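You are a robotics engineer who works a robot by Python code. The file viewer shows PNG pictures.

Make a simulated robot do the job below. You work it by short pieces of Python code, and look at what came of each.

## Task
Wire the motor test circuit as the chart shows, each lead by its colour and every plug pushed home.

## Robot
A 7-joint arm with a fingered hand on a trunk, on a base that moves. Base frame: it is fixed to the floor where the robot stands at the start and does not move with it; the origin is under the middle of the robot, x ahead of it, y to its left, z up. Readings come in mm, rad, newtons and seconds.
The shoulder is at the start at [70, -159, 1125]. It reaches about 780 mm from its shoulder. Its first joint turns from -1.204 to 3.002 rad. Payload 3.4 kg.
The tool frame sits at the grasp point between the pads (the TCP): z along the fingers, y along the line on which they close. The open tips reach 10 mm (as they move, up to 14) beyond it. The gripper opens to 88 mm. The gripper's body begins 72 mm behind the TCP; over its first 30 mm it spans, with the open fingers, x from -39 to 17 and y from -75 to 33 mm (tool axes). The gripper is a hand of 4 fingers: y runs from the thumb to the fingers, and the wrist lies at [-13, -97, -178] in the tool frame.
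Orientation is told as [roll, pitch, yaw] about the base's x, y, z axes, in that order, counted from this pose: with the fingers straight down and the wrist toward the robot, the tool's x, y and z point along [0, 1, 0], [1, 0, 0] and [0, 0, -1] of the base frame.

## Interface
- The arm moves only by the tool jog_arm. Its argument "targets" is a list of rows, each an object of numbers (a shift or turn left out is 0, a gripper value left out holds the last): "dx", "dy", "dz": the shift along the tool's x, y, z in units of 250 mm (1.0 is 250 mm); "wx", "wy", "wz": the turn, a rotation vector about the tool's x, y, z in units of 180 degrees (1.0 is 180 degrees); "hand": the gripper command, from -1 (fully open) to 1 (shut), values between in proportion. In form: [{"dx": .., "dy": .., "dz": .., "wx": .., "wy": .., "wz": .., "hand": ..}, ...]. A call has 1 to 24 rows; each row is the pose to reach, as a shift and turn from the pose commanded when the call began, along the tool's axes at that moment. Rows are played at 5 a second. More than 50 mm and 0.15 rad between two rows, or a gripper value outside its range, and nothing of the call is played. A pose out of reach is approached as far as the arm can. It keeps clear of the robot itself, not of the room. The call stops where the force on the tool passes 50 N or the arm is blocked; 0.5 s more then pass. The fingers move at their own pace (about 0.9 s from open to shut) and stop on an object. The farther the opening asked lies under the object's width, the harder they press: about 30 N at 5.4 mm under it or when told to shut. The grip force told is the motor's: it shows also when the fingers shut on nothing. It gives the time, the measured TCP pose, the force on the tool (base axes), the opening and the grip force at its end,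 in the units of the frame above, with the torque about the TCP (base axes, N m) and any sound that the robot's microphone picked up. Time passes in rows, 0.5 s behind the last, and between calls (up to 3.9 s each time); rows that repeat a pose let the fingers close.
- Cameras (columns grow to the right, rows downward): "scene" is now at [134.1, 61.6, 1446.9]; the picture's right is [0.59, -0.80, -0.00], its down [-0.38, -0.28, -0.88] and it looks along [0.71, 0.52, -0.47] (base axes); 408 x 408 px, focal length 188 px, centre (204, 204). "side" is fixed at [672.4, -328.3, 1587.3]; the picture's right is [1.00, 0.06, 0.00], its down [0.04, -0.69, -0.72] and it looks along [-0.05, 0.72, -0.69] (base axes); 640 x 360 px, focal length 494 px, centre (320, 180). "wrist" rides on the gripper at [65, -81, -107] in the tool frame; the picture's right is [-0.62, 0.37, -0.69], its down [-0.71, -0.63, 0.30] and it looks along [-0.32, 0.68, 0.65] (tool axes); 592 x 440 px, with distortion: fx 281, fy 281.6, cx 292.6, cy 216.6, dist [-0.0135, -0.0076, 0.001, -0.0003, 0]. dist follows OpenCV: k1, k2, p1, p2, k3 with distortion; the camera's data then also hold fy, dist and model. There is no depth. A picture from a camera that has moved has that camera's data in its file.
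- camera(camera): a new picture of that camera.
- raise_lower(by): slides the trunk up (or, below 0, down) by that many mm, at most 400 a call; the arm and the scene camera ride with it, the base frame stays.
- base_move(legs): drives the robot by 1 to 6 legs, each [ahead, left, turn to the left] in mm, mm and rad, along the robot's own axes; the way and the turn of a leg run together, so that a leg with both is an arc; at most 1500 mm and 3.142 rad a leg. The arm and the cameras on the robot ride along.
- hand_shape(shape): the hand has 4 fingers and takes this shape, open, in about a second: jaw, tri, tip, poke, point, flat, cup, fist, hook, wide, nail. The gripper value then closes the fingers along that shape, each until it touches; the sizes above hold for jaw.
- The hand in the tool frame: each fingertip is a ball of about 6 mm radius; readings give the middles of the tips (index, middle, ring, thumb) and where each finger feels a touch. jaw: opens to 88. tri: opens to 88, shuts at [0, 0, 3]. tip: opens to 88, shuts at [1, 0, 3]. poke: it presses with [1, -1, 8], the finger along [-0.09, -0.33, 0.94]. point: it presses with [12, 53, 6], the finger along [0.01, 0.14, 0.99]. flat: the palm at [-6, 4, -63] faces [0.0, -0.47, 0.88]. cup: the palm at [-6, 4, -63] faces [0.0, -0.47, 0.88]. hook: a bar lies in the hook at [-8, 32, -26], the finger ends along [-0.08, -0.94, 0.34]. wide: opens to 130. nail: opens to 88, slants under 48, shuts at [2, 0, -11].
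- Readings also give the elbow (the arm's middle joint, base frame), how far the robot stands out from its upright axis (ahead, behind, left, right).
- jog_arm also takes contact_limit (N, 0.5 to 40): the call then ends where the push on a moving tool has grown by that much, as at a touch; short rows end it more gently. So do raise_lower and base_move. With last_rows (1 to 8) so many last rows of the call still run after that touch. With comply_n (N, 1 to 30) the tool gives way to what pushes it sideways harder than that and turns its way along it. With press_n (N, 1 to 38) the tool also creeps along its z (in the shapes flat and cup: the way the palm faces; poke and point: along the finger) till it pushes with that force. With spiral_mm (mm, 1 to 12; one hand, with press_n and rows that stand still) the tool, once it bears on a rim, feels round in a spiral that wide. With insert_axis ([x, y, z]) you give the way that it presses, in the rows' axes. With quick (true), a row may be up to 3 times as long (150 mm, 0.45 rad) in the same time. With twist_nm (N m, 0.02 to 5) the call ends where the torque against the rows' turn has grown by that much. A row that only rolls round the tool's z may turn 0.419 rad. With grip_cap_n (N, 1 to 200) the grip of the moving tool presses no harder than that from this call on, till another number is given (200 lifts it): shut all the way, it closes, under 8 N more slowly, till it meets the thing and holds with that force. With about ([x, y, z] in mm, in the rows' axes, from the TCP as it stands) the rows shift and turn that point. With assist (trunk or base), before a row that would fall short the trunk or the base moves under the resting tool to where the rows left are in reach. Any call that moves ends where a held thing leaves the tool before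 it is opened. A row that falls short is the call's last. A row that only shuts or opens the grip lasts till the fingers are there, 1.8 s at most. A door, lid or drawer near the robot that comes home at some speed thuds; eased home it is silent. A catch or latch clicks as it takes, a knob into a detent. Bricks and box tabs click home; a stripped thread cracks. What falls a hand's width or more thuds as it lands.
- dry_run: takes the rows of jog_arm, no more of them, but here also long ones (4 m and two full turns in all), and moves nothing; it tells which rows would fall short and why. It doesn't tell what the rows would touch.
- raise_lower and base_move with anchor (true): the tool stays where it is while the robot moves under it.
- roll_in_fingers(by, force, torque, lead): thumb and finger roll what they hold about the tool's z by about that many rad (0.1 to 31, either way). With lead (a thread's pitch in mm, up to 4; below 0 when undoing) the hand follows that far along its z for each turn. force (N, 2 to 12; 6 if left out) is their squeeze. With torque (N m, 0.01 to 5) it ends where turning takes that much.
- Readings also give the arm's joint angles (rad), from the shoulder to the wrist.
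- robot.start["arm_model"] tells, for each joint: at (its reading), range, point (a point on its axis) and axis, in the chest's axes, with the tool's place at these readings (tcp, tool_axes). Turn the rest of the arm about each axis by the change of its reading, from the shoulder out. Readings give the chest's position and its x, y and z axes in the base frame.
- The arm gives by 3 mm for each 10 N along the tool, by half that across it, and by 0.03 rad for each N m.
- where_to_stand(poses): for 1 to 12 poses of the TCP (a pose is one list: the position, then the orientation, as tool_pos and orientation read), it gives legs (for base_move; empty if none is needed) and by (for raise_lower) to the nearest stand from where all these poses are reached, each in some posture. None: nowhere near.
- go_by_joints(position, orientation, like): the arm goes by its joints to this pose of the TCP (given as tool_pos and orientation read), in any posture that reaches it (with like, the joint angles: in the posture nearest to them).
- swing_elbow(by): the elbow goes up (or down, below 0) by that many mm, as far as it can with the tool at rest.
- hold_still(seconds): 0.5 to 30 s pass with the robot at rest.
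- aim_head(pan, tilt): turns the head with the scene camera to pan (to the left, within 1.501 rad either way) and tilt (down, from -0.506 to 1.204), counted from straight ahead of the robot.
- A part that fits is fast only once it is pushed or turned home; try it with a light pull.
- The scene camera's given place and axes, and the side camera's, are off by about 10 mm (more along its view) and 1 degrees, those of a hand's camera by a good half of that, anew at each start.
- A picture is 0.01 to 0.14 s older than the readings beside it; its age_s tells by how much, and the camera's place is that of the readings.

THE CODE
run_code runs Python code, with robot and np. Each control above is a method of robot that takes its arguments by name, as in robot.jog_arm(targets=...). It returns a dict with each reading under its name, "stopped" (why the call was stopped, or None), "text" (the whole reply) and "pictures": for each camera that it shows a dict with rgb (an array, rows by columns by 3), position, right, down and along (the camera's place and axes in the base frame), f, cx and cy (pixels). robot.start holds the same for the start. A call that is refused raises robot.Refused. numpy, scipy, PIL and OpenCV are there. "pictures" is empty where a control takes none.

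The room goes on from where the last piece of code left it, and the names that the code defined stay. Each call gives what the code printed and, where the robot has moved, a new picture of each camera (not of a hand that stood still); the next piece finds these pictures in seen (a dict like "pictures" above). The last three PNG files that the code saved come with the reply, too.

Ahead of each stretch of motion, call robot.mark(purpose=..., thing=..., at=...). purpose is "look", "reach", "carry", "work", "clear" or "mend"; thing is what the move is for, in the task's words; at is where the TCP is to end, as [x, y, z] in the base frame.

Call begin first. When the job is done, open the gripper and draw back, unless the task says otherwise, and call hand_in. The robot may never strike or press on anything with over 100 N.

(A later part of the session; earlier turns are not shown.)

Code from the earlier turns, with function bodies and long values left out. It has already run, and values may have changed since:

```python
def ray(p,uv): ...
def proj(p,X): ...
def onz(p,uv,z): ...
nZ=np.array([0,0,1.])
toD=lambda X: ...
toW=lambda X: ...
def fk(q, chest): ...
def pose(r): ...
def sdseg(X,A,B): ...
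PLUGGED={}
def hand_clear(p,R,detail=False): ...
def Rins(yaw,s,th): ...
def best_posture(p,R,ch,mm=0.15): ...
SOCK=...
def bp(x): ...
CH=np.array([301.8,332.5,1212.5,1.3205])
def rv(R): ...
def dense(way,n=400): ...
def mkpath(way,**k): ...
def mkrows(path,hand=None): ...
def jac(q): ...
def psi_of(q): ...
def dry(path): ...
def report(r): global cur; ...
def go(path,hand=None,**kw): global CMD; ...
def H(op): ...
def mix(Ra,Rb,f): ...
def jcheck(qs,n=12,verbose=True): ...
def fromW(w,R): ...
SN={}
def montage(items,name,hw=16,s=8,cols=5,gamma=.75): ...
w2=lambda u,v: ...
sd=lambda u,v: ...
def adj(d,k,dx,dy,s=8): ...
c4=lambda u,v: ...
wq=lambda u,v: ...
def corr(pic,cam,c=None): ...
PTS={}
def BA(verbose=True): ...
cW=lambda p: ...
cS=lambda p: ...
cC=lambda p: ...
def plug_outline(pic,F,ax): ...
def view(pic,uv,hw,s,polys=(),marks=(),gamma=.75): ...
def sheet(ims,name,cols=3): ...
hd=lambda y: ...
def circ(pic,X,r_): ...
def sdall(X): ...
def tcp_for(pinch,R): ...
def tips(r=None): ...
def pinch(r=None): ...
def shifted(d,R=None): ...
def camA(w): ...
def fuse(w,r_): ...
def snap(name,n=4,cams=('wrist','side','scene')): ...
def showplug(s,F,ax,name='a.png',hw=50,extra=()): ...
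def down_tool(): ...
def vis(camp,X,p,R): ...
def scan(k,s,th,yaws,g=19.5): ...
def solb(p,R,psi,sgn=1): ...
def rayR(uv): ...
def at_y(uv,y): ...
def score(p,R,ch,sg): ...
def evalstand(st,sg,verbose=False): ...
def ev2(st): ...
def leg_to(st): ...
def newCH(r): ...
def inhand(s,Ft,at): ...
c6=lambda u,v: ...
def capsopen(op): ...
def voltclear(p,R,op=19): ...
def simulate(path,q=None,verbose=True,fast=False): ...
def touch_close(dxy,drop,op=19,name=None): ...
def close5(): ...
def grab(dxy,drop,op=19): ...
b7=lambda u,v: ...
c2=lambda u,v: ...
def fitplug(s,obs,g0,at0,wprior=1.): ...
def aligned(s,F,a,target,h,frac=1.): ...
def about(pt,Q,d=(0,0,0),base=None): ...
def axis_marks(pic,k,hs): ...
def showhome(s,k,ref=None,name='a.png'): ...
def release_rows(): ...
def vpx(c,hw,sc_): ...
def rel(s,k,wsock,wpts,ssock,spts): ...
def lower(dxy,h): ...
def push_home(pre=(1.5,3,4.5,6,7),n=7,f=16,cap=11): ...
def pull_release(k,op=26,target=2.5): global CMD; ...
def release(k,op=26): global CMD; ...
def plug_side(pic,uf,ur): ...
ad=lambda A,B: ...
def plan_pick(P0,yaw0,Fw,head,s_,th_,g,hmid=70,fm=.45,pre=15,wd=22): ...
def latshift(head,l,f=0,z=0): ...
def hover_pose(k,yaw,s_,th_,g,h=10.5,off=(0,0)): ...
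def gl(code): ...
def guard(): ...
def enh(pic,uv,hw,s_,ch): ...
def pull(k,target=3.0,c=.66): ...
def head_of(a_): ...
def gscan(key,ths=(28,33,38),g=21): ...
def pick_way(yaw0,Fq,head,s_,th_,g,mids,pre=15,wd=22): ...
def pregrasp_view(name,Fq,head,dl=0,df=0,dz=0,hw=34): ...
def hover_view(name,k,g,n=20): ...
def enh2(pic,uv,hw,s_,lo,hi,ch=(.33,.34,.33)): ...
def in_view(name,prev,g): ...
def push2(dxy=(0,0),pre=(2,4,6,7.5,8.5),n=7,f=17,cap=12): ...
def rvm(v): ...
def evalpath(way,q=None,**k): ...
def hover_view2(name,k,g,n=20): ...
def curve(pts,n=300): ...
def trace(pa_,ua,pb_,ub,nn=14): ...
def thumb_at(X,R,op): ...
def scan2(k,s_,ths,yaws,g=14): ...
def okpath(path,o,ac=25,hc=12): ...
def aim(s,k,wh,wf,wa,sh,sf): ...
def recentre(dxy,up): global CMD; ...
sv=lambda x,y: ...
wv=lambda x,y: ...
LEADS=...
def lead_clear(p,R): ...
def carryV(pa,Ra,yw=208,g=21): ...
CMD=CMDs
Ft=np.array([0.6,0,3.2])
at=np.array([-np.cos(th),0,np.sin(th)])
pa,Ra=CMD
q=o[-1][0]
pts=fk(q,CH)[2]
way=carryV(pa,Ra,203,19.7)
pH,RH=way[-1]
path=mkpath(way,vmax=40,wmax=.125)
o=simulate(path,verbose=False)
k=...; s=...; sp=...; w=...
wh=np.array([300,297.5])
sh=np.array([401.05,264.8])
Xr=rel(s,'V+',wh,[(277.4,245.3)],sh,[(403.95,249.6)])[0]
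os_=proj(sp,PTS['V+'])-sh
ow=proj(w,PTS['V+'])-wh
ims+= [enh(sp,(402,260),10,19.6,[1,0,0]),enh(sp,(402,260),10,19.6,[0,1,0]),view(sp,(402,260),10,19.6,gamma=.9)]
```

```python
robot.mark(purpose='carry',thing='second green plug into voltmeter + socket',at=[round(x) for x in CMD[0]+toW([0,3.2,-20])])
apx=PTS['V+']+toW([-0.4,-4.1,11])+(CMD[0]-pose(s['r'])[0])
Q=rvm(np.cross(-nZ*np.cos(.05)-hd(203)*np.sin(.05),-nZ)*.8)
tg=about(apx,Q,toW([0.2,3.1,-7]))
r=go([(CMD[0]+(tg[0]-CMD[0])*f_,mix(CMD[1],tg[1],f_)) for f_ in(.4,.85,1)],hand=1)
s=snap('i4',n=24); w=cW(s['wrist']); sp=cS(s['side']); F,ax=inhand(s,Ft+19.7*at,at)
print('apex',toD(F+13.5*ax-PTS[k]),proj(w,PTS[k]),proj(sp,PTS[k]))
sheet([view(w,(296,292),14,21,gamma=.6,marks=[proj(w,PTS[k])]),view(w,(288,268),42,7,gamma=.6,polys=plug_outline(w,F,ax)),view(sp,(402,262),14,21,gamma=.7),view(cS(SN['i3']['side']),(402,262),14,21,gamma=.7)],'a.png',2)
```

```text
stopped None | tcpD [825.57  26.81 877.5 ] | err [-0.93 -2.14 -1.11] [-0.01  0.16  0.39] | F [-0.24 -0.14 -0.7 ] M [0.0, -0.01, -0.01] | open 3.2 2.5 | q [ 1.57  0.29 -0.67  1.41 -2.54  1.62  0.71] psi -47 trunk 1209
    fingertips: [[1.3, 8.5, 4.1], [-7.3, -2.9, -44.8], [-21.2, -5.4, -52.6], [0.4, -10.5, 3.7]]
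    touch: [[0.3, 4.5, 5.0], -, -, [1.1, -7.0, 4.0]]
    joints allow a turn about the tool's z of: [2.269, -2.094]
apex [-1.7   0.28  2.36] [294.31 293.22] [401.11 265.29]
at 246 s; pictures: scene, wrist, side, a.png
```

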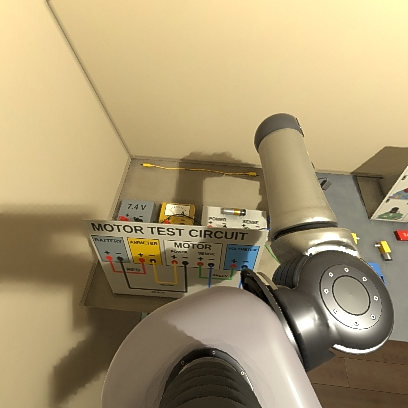

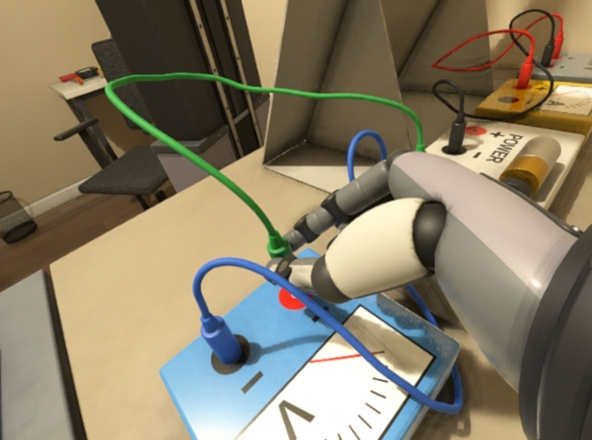

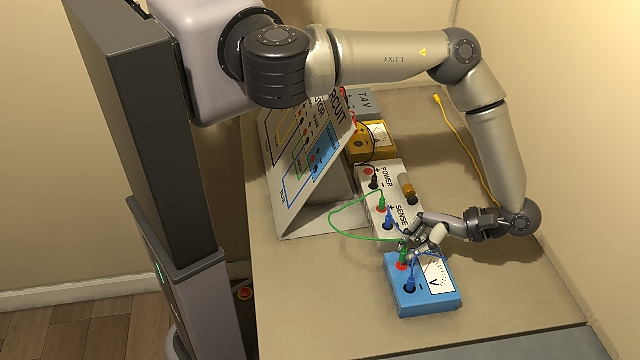

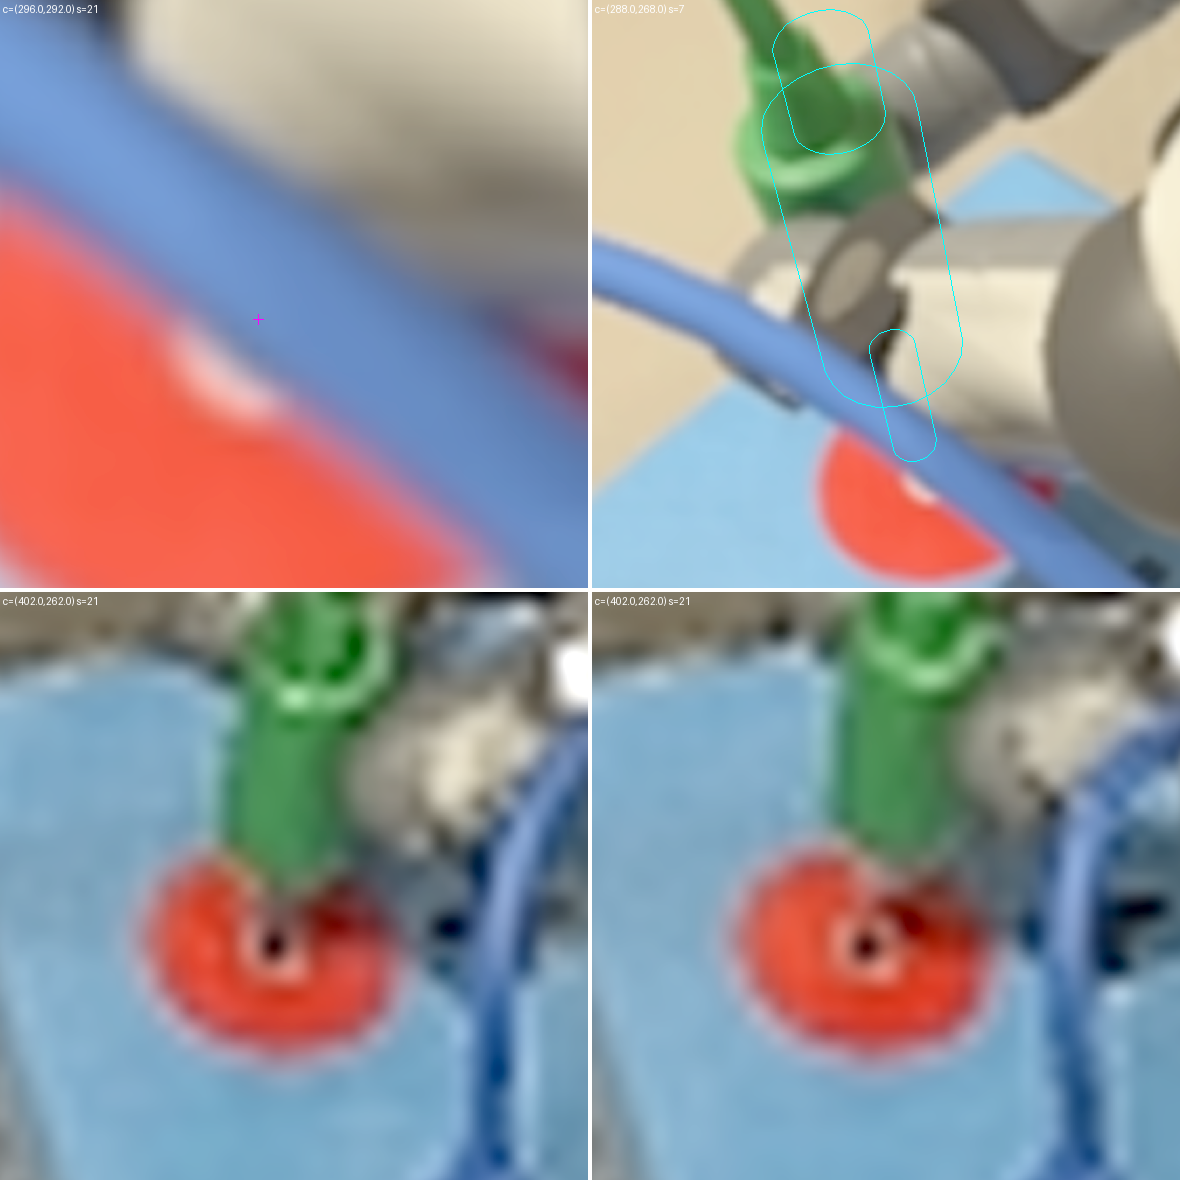

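```python
wh=np.array([295,293.]); Xr=rel(s,'V+',wh,[(277.4,245.3)],sh,[(403.2,250.8)])[0]
os_=proj(sp,PTS['V+'])-sh; ow=proj(w,PTS['V+'])-wh; ims=[]
for tl in(0,1,2):
    a_=-nZ*np.cos(np.radians(tl))-hd(203)*np.sin(np.radians(tl)); Fq=Xr+a_*27
    print(tl,'front px',proj(sp,Fq)-os_,'wrist ball',proj(w,Fq+a_*11.5)-ow,'apex',toD(Fq+a_*13.5-PTS['V+']))
    ims.append(view(sp,(402,257),14,14,gamma=.7,polys=[q_-os_ for q_ in plug_outline(sp,Fq,a_)]))
sheet(ims,'a.png',3); print('pinch',toD(pinch(s['r'])-PTS['V+']),'wrist hole on plane',toD(onz(w,wh,840.3)-PTS['V+']))
```

```text
offsets [-0.69  0.22] [0.06 0.49]
[-1.49 -1.3  43.15] [0.14 0.14]
0 front px [401.49 260.14] wrist ball [290.58 288.66] apex [-1.49 -1.3   2.65]
1 front px [401.69 260.02] wrist ball [291.56 288.89] apex [-0.84 -1.02  2.65]
2 front px [401.89 259.89] wrist ball [292.54 289.12] apex [-0.19 -0.74  2.67]
pinch [-0.63 -0.43 35.37] wrist hole on plane [0.25 0.38 0.04]
at 246 s; pictures: a.png
```

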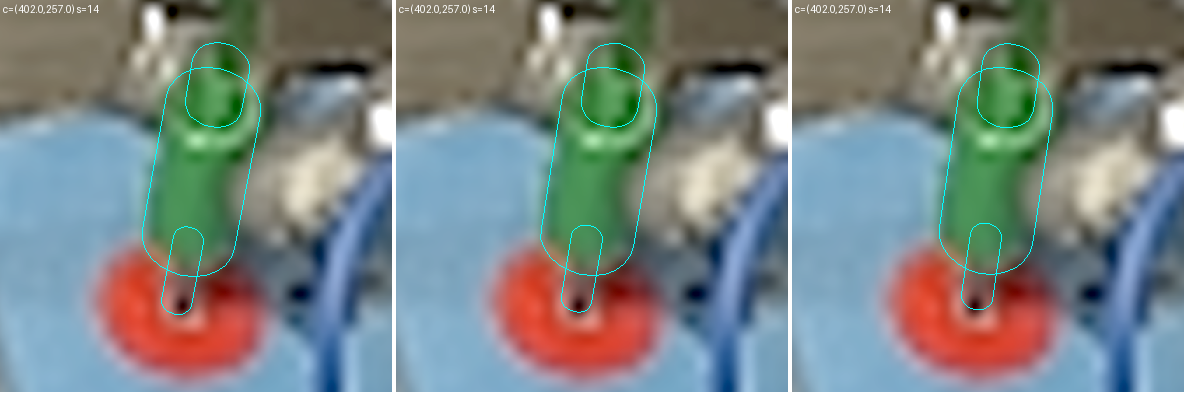

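```python
z0=pinch()[2]
r=go([shifted(toW([.4,.6,-z])) for z in(1,2.4,3.8,5.4,7,8.8,10.6)],hand=1,contact_limit=3); print('down',z0-pinch()[2])
s=snap('i5',n=12); w=cW(s['wrist']); sp=cS(s['side']); F,ax=inhand(s,Ft+19.7*at,at); print('pinch',toD(pinch(s['r'])-PTS['V+']))
sheet([view(w,(288,268),42,7,gamma=.6,polys=plug_outline(w,F,ax)),view(sp,(402,258),14,21,gamma=.7,polys=[q_-os_ for q_ in plug_outline(sp,PTS['V+']+[0,0,9],-nZ)])],'a.png',2)
```

```text
stopped stopped in row 7: the force on the tool changed by as much as was asked; the commanded pose now lies on the row's line, as far along as the tool got | tcpD [825.58  28.05 870.4 ] | err [0. 0. 0.] [0. 0. 0.] | F [ 0.19 -0.05  0.5 ] M [0.03, -0.01, -0.07] | open 2.1 3.2 | q [ 1.54  0.29 -0.66  1.38 -2.53  1.62  0.72] psi -47 trunk 1209
    fingertips: [[1.5, 8.5, 4.4], [-7.3, -2.9, -44.8], [-21.2, -5.4, -52.6], [1.4, -12.0, 3.6]]
    touch: [[0.8, 5.0, 5.5], -, -, [1.4, -6.9, 3.9]]
    joints allow a turn about the tool's z of: [2.269, -2.094]
    stopped in row 7: the force on the tool changed by as much as was asked; the commanded pose now lies on the row's line, as far along as the tool got
down 6.641822011294607
pinch [-0.11  0.16 28.99]
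at 248 s; pictures: scene, wrist, side, a.png
```

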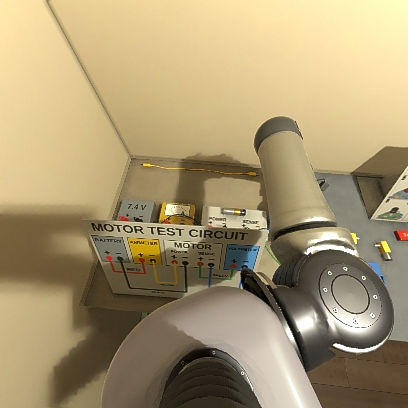

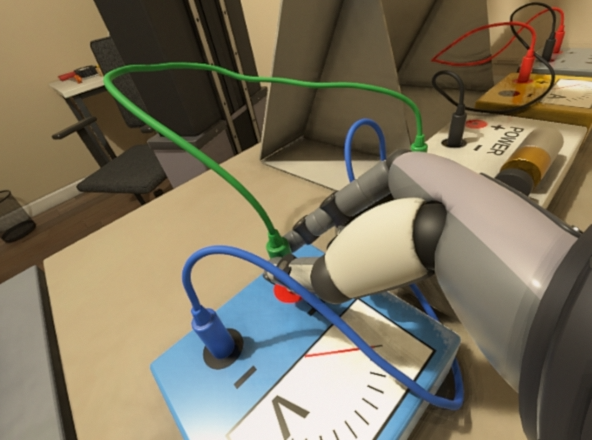

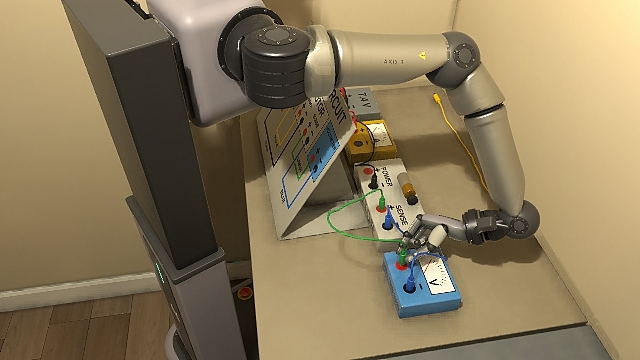

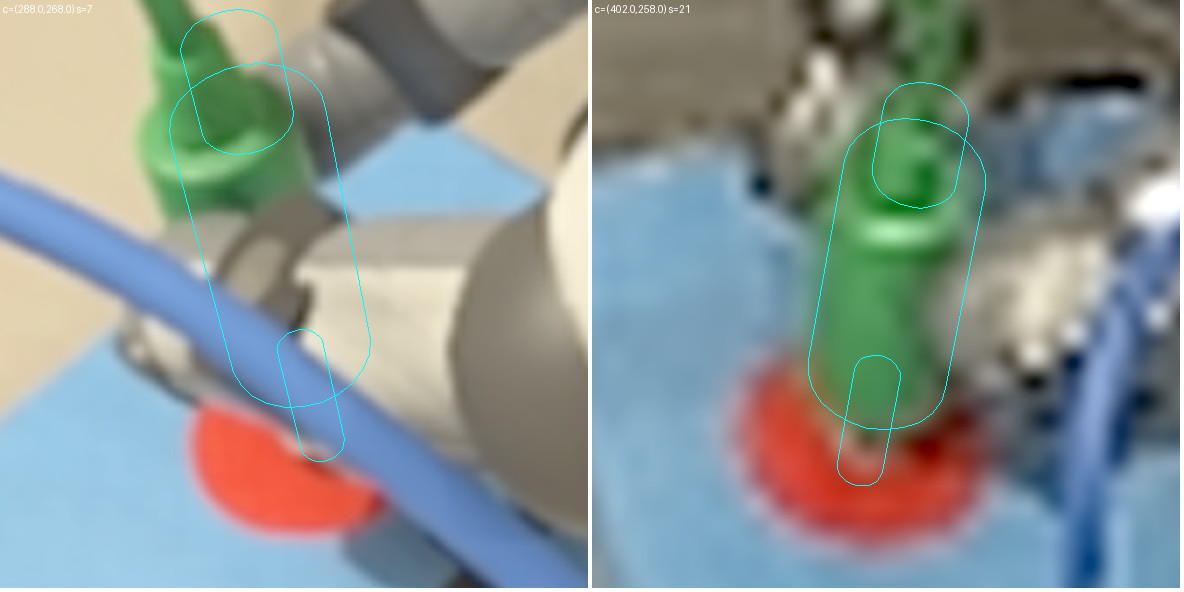

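```python
robot.mark(purpose='work',thing='green plug, push home in voltmeter +',at=[round(x) for x in CMD[0]+[0,0,-10]])
r=push2((0.2,0),pre=(1.5,3,4.5,5.5),n=2,f=5,cap=5); print('pinch',toD(pinch()-PTS['V+']))
s=snap('i6',n=8); w=cW(s['wrist']); sp=cS(s['side']); F,ax=inhand(s,Ft+19.7*at,at)
sheet([view(w,(288,268),42,7,gamma=.6,polys=plug_outline(w,F,ax)),view(sp,(402,258),14,21,gamma=.7,polys=[q_-os_ for q_ in plug_outline(sp,PTS['V+']+[0,0,6],-nZ)])],'a.png',2)
```

```text
stopped None | tcpD [825.99  27.63 867.2 ] | err [0. 0. 0.] [0. 0. 0.] | F [0.85 0.5  2.1 ] M [-0.03, 0.0, -0.03] | open 1.7 4.8 | q [ 1.53  0.3  -0.65  1.36 -2.52  1.62  0.72] psi -47 trunk 1209
    mean force: [0.25, -0.25, 3.05]
    fingertips: [[1.4, 7.8, 4.8], [-7.1, -2.2, -47.0], [-21.5, -3.8, -54.0], [0.2, -10.9, 2.6]]
    touch: [[1.7, 5.0, 4.6], -, -, [1.6, -7.4, 4.0]]
    joints allow a turn about the tool's z of: [2.269, -2.094]
pinch [ 0.55  0.44 25.69]
at 250 s; pictures: scene, wrist, side, a.png
```

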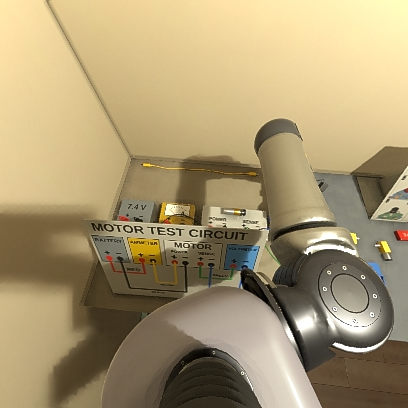

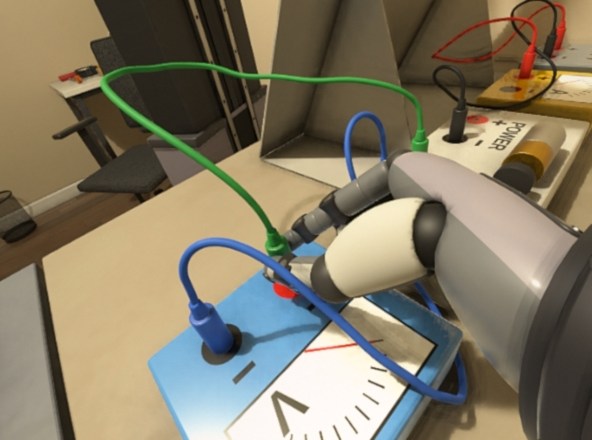

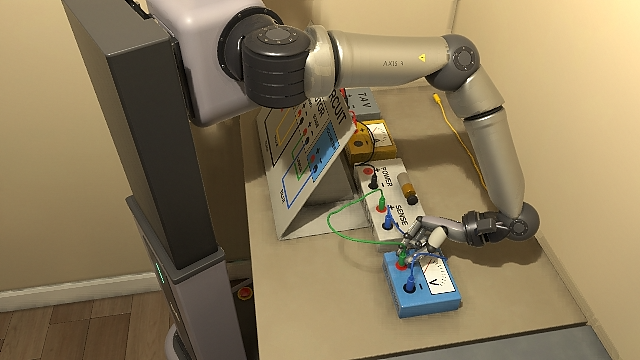

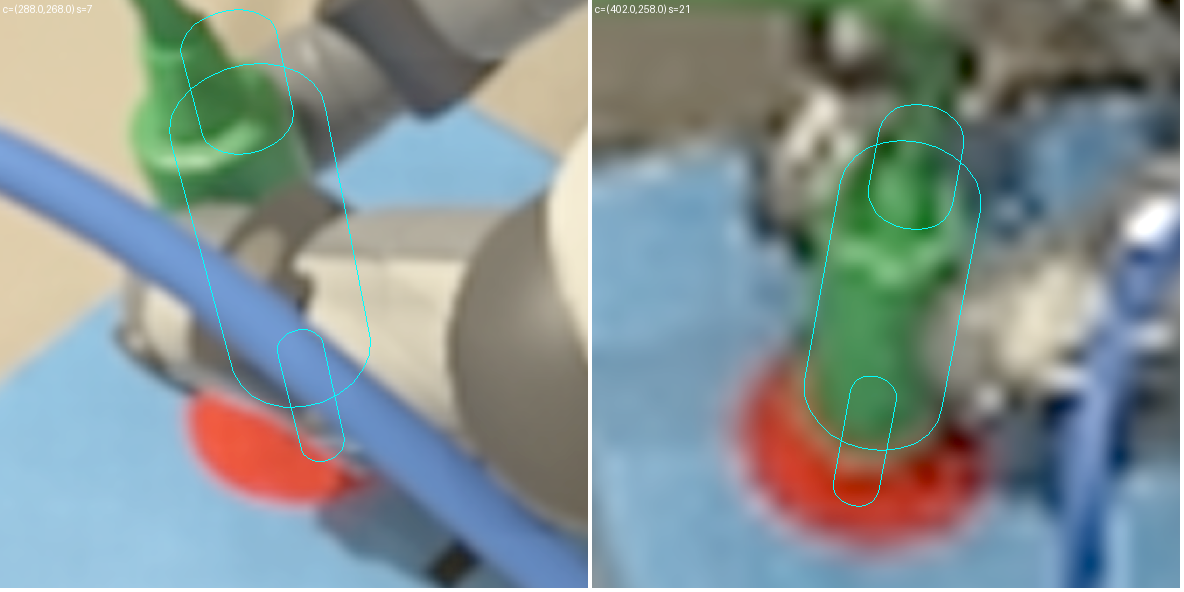

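```python
r=recentre((-0.9,-1.4),2.2); print('pinch',toD(pinch()-PTS['V+']))
s=snap('i7',n=8); w=cW(s['wrist']); sp=cS(s['side']); F,ax=inhand(s,Ft+19.7*at,at)
sheet([view(w,(288,268),42,7,gamma=.6,polys=plug_outline(w,F,ax)),view(sp,(402,258),14,21,gamma=.7,polys=[q_-os_ for q_ in plug_outline(sp,PTS['V+']+[0,0,6],-nZ)])],'a.png',2)
```

```text
stopped None | tcpD [825.72  25.43 868.9 ] | err [ 0.63 -0.8  -0.5 ] [0. 0. 0.] | F [ 0.31 -0.8  -0.8 ] M [0.0, -0.02, -0.03] | open 10.1 5.7 | q [ 1.53  0.3  -0.66  1.37 -2.53  1.62  0.72] psi -47 trunk 1209
    mean force: [0.27, 0.14, 0.01]
    fingertips: [[0.8, 10.2, 3.3], [-7.1, -2.2, -47.0], [-21.7, -6.1, -52.9], [-0.8, -10.1, 2.5]]
    touch: [[0.7, 5.6, 2.5], -, -, [0.8, -5.3, 2.9]]
    joints allow a turn about the tool's z of: [2.269, -2.094]
pinch [ 0.66  0.14 27.13]
at 252 s; pictures: scene, wrist, side, a.png
```

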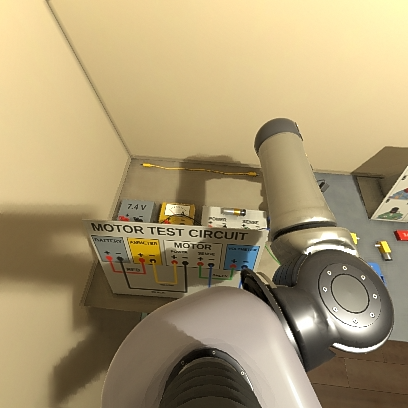

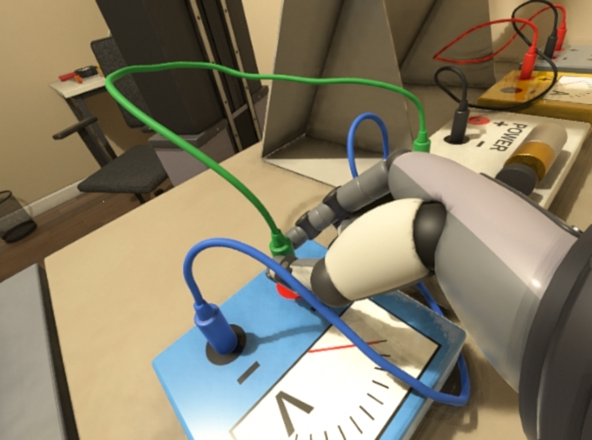

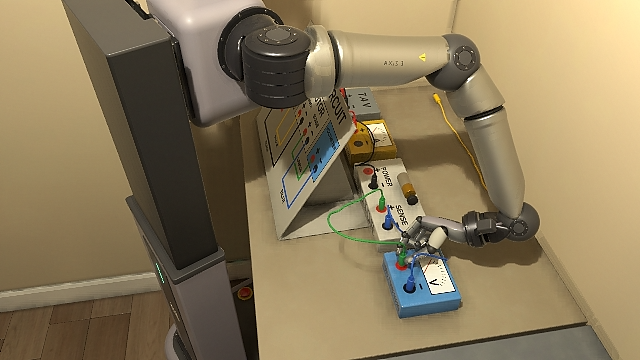

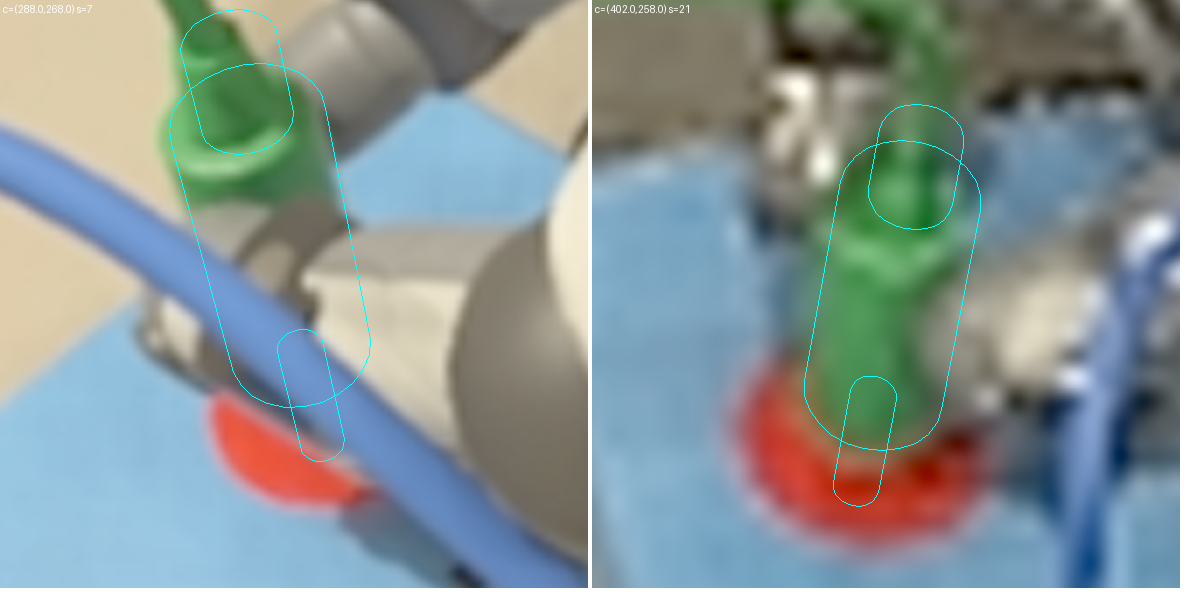

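```python
r=push2((-0.3,0),pre=(1.5,3,4.5,6,7),n=7,f=16,cap=11)
s=snap('i8',n=6); print(pinch(s['r'])[2]-840.3); showhome(s,'V+')
if 'snap' in r['text']: r=pull('V+',target=5.5,c=.72)
```

```text
stopped None | tcpD [825.69  26.47 857.1 ] | err [0. 0. 0.] [0. 0. 0.] | F [ 2.58  0.77 13.9 ] M [0.01, 0.07, 0.02] | open 10.8 10.7 | q [ 1.49  0.31 -0.64  1.32 -2.52  1.63  0.73] psi -48 trunk 1209
    mean force: [1.46, 1.79, 12.25]
    fingertips: [[0.8, 8.8, 3.4], [-6.1, -2.1, -49.3], [-21.4, -3.5, -54.6], [3.1, -10.6, 1.8]]
    touch: [[0.3, 4.3, 2.8], -, -, [4.1, -6.6, 3.5]]
    joints allow a turn about the tool's z of: [2.269, -2.269]
    heard: snap
16.761047187406348
stopped None | tcpD [824.25  26.12 864.9 ] | err [-1.43 -0.35 -6.17] [ 0.06 -0.29 -0.  ] | F [ 1.39  0.98 -1.4 ] M [0.02, -0.02, 0.02] | open 7.3 7.5 | q [ 1.52  0.29 -0.66  1.37 -2.52  1.62  0.71] psi -48 trunk 1205
    mean force: [0.72, 0.39, -1.06]
    fingertips: [[0.7, 9.2, 2.6], [-6.1, -2.1, -49.3], [-21.4, -3.5, -54.6], [-3.4, -10.9, 2.2]]
    touch: [[-0.1, 4.9, 4.4], -, -, [-1.8, -6.6, 2.8]]
    joints allow a turn about the tool's z of: [2.269, -2.094]
up 14.0 pinch height 22.1
at 256 s; pictures: scene, wrist, side, a.png, b.png
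```

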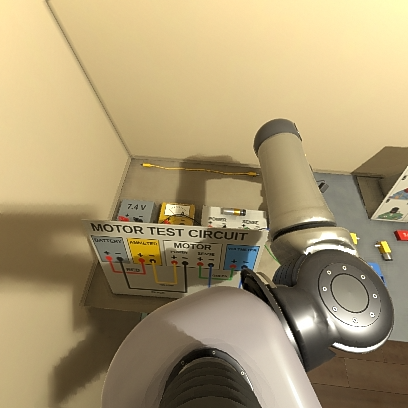

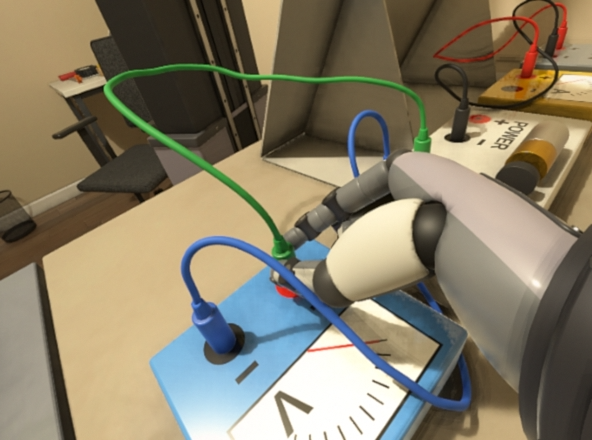

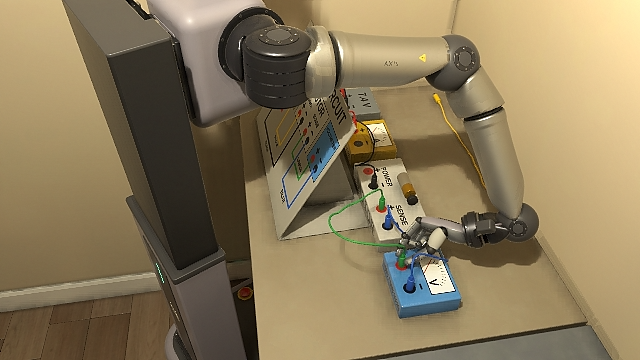

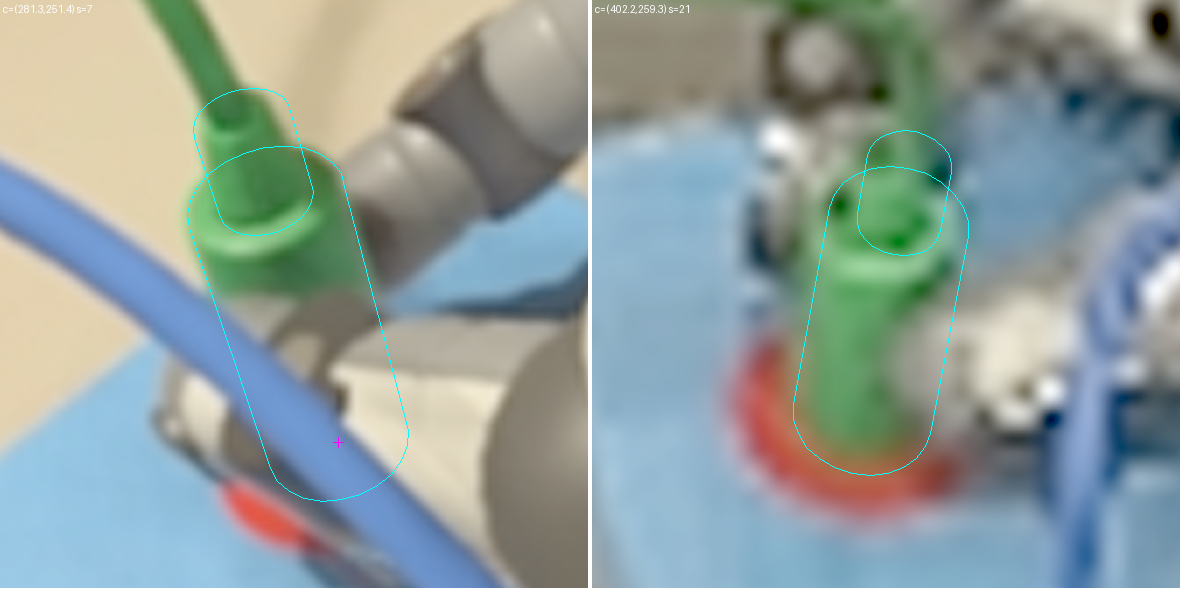

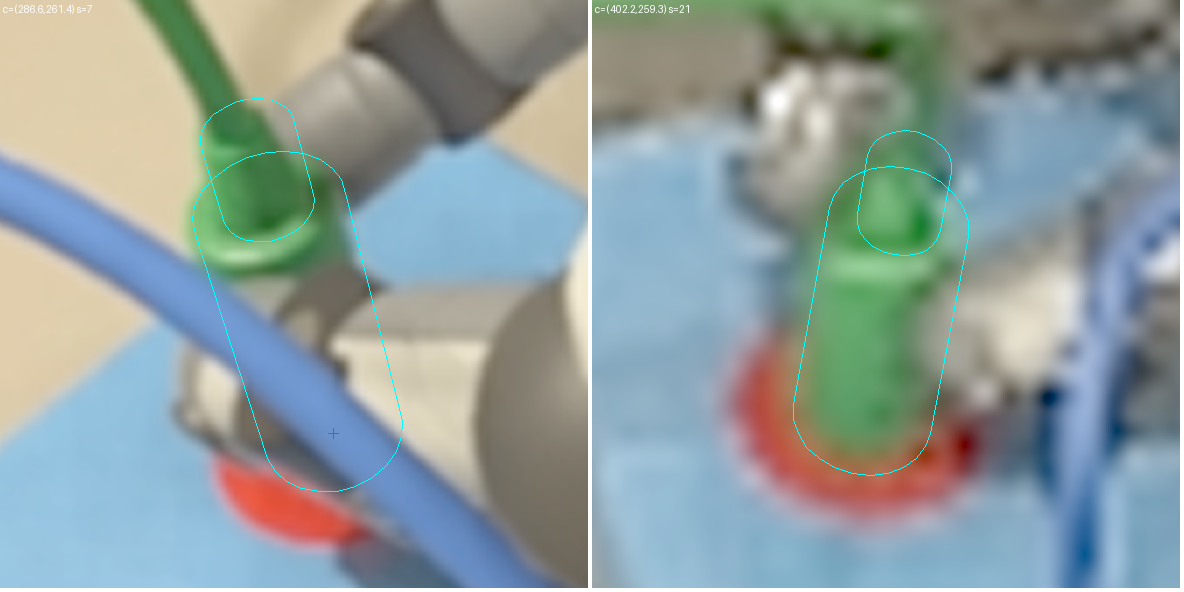

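```python
guard(); PLUGGED['V+']=SOCK['V+']
LEADS['green']=[(827,171,878),(815,168,900),(770,150,880),(720,110,860),(730,70,870),(790,35,898),(818,27,898),(822,25,878)]
s=snap('j0',n=14); sp=cS(s['side'])
def scan3(k,s_,ths,yaws,g=15):
    for th_ in ths:
        for yw in yaws:
            R=Rins(yw,s_,th_); p=tcp_for(PTS[k]+[0,0,g],R); hc=hand_clear(p,R,True); x=best_posture(p,R,CH)
            if min(v[0] for v in hc.values())<2 or x is None: continue
            print(k,s_,th_,yw,{a_:b_[0] for a_,b_ in hc.items() if b_[0]<25},'black',lead_clear(p,R)['black'],lead_clear(p+[0,0,28],R)['black'],bp(x))
for k in('A-','P+'):
    scan3(k,-1,(34,),range(130,220,10)); scan3(k,1,(37,),range(130,210,10))
sheet([view(sp,(508,219),18,16,gamma=.8),view(sp,(437,99),18,16,gamma=.8),view(sp,(368,150),36,8,gamma=.8)],'a.png',3)
```

```text
A- -1 34 130 {'boxes': 4, 'motor': 24, 'plugP-': 10} black -3 20 c24 psi-28 d349 rng(-28, 104)
A- -1 34 140 {'boxes': 4, 'motor': 20} black -5 18 c32 psi-28 d371 rng(-28, 104)
A- -1 34 150 {'boxes': 4, 'motor': 24} black -5 16 c36 psi-28 d395 rng(-28, 108)
A- -1 34 160 {'boxes': 4} black -6 14 c47 psi-28 d418 rng(-28, 116)
A- -1 34 170 {'boxes': 4, 'plugA+': 21} black -5 10 c62 psi-28 d441 rng(-28, 119)
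A- -1 34 180 {'boxes': 4, 'plugA+': 17} black -4 6 c82 psi-16 d463 rng(-24, 104)
A- -1 34 190 {'boxes': 4, 'plugA+': 12} black -5 1 c79 psi0 d483 rng(-20, 92)
A- -1 34 200 {'boxes': 4, 'plugA+': 5} black -5 -2 c73 psi0 d502 rng(-16, 84)
A- 1 37 130 {'boxes': 16} black -5 20 c93 psi0 d471 rng(-12, 96)
A- 1 37 140 {'boxes': 16} black -7 17 c88 psi-4 d487 rng(-8, 88)
A- 1 37 150 {'boxes': 16} black -8 15 c84 psi-4 d501 rng(-4, 88)
A- 1 37 160 {'boxes': 16} black -6 12 c80 psi0 d512 rng(0, 80)
A- 1 37 170 {'boxes': 16, 'plugA+': 20} black -3 10 c74 psi8 d520 rng(8, 68)
A- 1 37 180 {'boxes': 16, 'plugA+': 15} black 0 9 c69 psi16 d526 rng(16, 56)
A- 1 37 190 {'boxes': 16, 'plugA+': 11} black -3 9 c66 psi20 d529 rng(20, 48)
A- 1 37 200 {'boxes': 16, 'plugA+': 3} black -7 9 c62 psi28 d528 rng(28, 44)
P+ -1 34 160 {'boxes': 4, 'motor': 10, 'plugP-': 6} black 13 13 c49 psi-52 d406 rng(-52, 92)
P+ -1 34 170 {'boxes': 4, 'motor': 12, 'plugP-': 11} black 19 17 c59 psi-48 d424 rng(-48, 100)
P+ -1 34 180 {'boxes': 4, 'motor': 10, 'plugP-': 15} black 23 22 c72 psi-36 d441 rng(-44, 104)
P+ -1 34 190 {'boxes': 4, 'motor': 13, 'plugP-': 20} black 19 27 c83 psi-12 d456 rng(-40, 112)
P+ -1 34 200 {'boxes': 4, 'motor': 18} black 13 33 c83 psi0 d469 rng(-36, 116)
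P+ -1 34 210 {'boxes': 4, 'motor': 24} black 8 33 c80 psi0 d480 rng(-28, 100)
P+ 1 37 170 {'boxes': 16, 'motor': 17, 'plugP-': 6} black 12 15 c94 psi-4 d467 rng(-8, 72)
P+ 1 37 180 {'boxes': 16, 'motor': 17, 'plugP-': 11} black 18 21 c94 psi-4 d468 rng(-4, 68)
P+ 1 37 190 {'boxes': 16, 'motor': 17, 'plugP-': 17} black 22 27 c90 psi4 d467 rng(4, 64)
P+ 1 37 200 {'boxes': 16, 'motor': 21, 'plugP-': 22} black 21 33 c77 psi8 d463 rng(8, 59)
at 256 s; pictures: a.png
```

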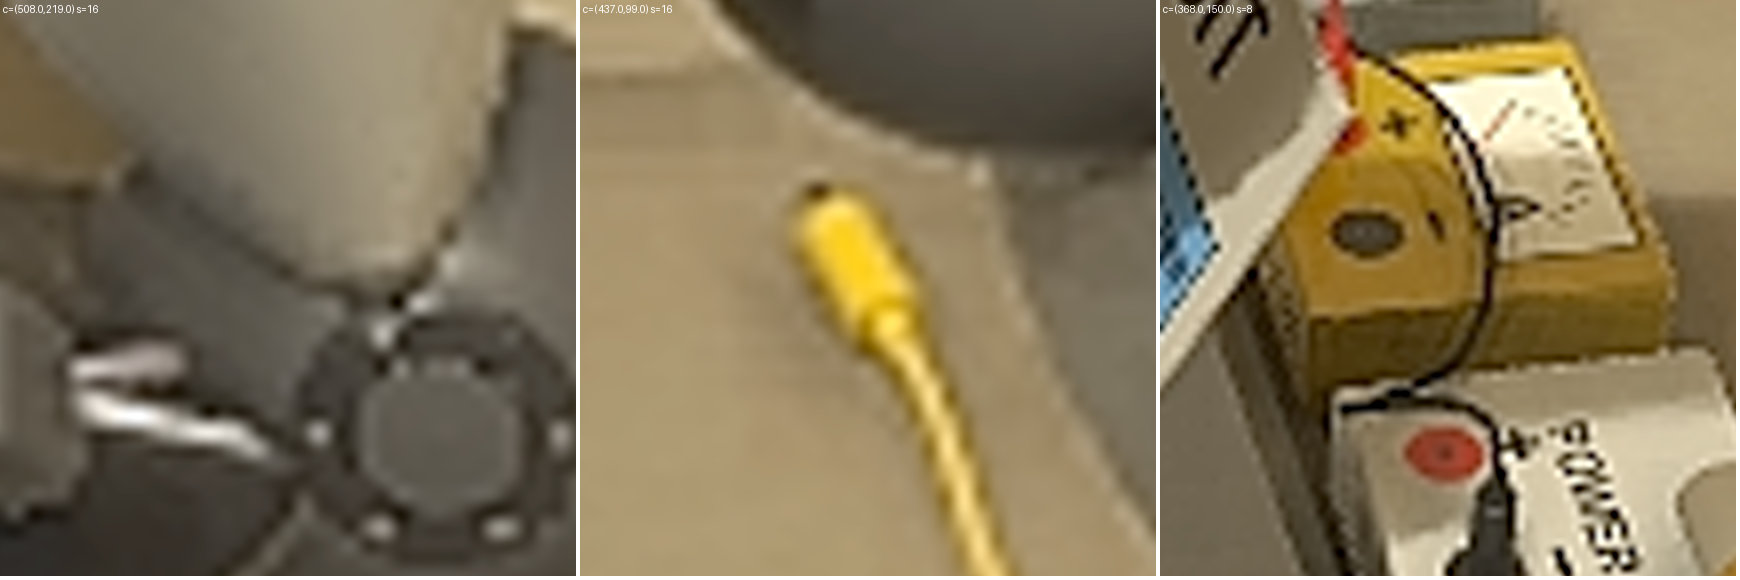

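```python
w1=cW(SN['h1']['wrist']); w2=cW(SN['g1']['wrist']); s8=cS(SN['h8']['side'])
ln=lambda a0,z,bs=(-150,100,350,600):[toW([a0+0.025*b_,b_,z]) for b_ in bs]
def dl(pic,uv,hw,sc_,lines):
    return view(pic,uv,hw,sc_,gamma=.7,marks=[proj(pic,toW([a0+0.025*b_,b_,800.3])) for a0 in lines for b_ in range(-140,660,20) if (toW([a0,b_,800])-pic['position'])@pic['along']>60])
sheet([dl(w1,(180,150),150,2,(1138,)),dl(w2,(180,170),150,2,(1138,)),dl(s8,(510,200),75,4,(1138,))],'a.png',3)
gscan('yR',(33,38))
```

```text
yR 1 33 {'desk': (13, 1), 'wall': (-95, 20)} None cam [1182.  132.  935.]
yR 1 38 {'desk': (9, 1), 'wall': (-95, 20)} None cam [1182.  143.  934.]
yR -1 33 {'desk': (13, 8), 'wall': (10, 7)} c93 psi-4 d445 rng(-36, 112) cam [1009.  246.  867.]
yR -1 38 {'desk': (12, 8), 'wall': (9, 7)} c90 psi-4 d452 rng(-36, 116) cam [1009.  251.  857.]
at 256 s; pictures: a.png
```

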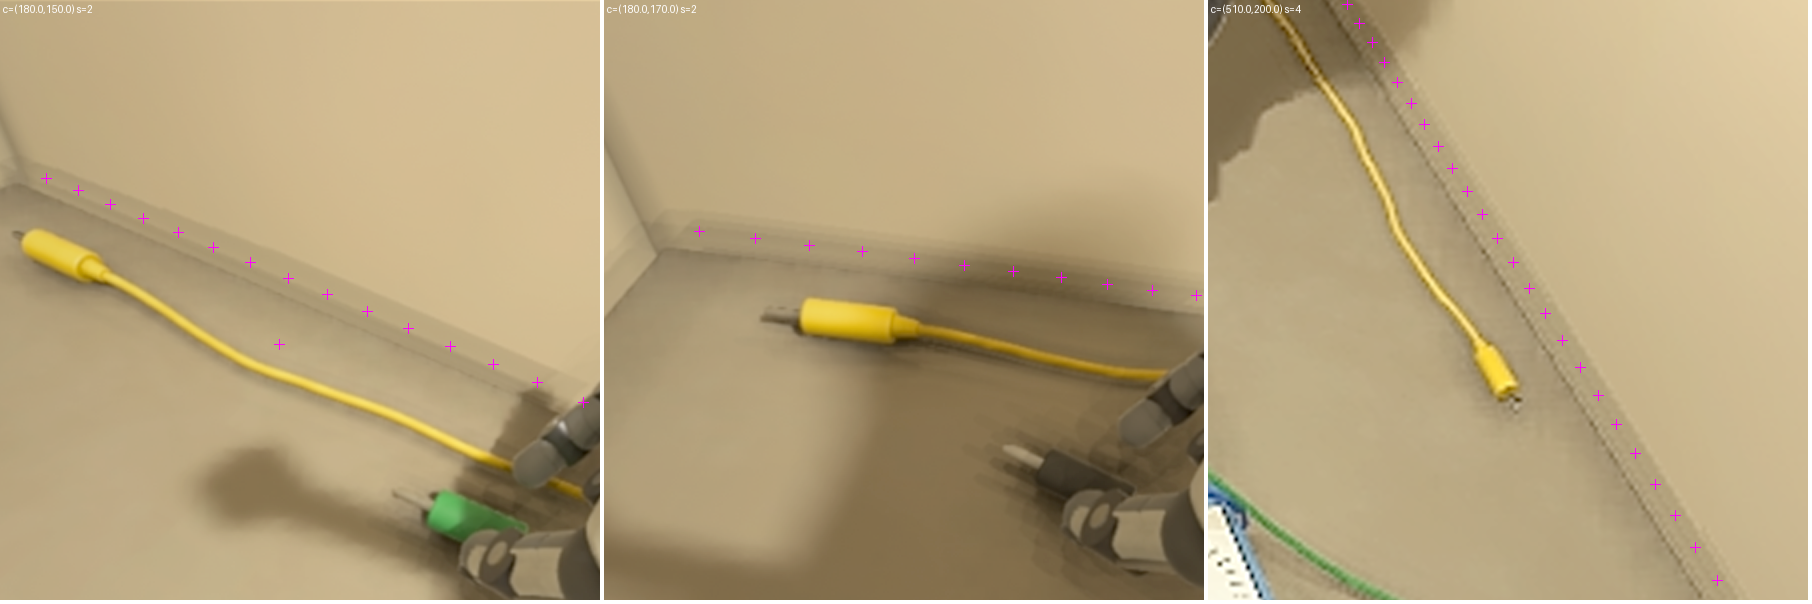

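```python
w3_=cW(SN['f4']['wrist']); sc=cC(SN['i1']['scene'])
sheet([view(w1,(40,55),55,5.5,gamma=.8),view(w2,(50,100),70,4.3,gamma=.8),view(s8,(450,50),50,6,gamma=.8),view(cW(SN['i1']['wrist']),(290,220),220,1.37,gamma=.7)],'a.png',2)
```

```text
at 256 s; pictures: a.png
```

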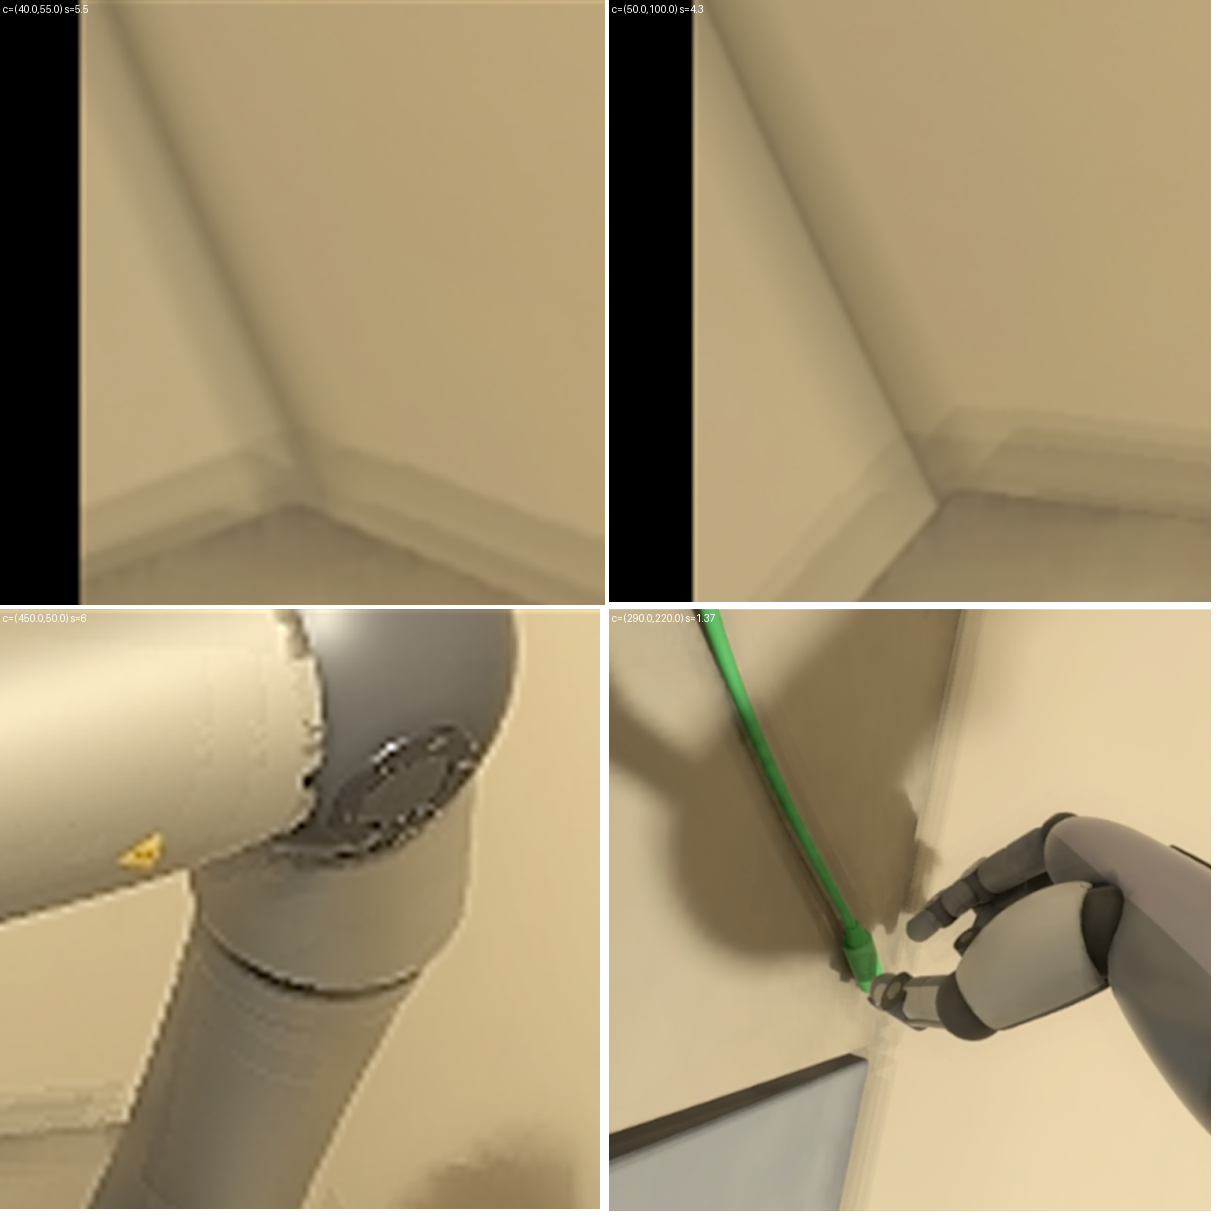

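```python
se=cS(SN['i1']['side']); sf=cS(SN['g12']['side'])
obs=[(w1,(-15+118/5.5,10/5.5)),(w1,(-15+315/5.5,485/5.5)),(w2,(-20+(712-609)/4.3,30+40/4.3)),(w2,(-20+(935-609)/4.3,30+497/4.3))]
A_=[];b_=[]
for pic,uv in obs:
    o_,d_=ray(pic,uv); o_=toD(o_); d_=toD(d_); n_=np.array([-d_[1],d_[0]])/np.hypot(*d_[:2]); A_.append(n_); b_.append(n_@o_[:2]); print(np.degrees(np.arctan2(d_[1],d_[0])),o_)
cn=np.linalg.lstsq(np.array(A_),np.array(b_),rcond=None)[0]; print('corner',cn)
print('desk corner',toD(onz(w1,(-15+300/5.5,500/5.5),800.3)),toD(onz(w2,(-20+(950-609)/4.3,30+490/4.3),800.3)))
print('desk edge near yR',[toD(onz(s8,(435+(x-1208)/4,125+y/4),800.3)) for x,y in((1400,130),(1560,395),(1700,590))])
mk=lambda pic:[proj(pic,toW([cn[0],cn[1],z])) for z in range(800,1100,30)]
sheet([view(se,(450,50),50,6,gamma=.8,marks=mk(se)),view(sc,(110,130),50,6,gamma=.8,marks=mk(sc))],'a.png',2)
```

```text
60.367317490350366 [978.91 347.77 951.38]
60.48412800822156 [978.91 347.77 951.38]
36.500097905834465 [955.15 514.3  949.18]
36.21883280762853 [955.15 514.3  949.18]
corner [1158.25  663.81]
desk corner [1144.41  646.14  800.3 ] [1141.85  648.    800.3 ]
desk edge near yR [array([1129.19,  318.75,  800.3 ]), array([1120.89,  104.61,  800.3 ]), array([1126.5 ,  -22.93,  800.3 ])]
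at 256 s; pictures: a.png
```

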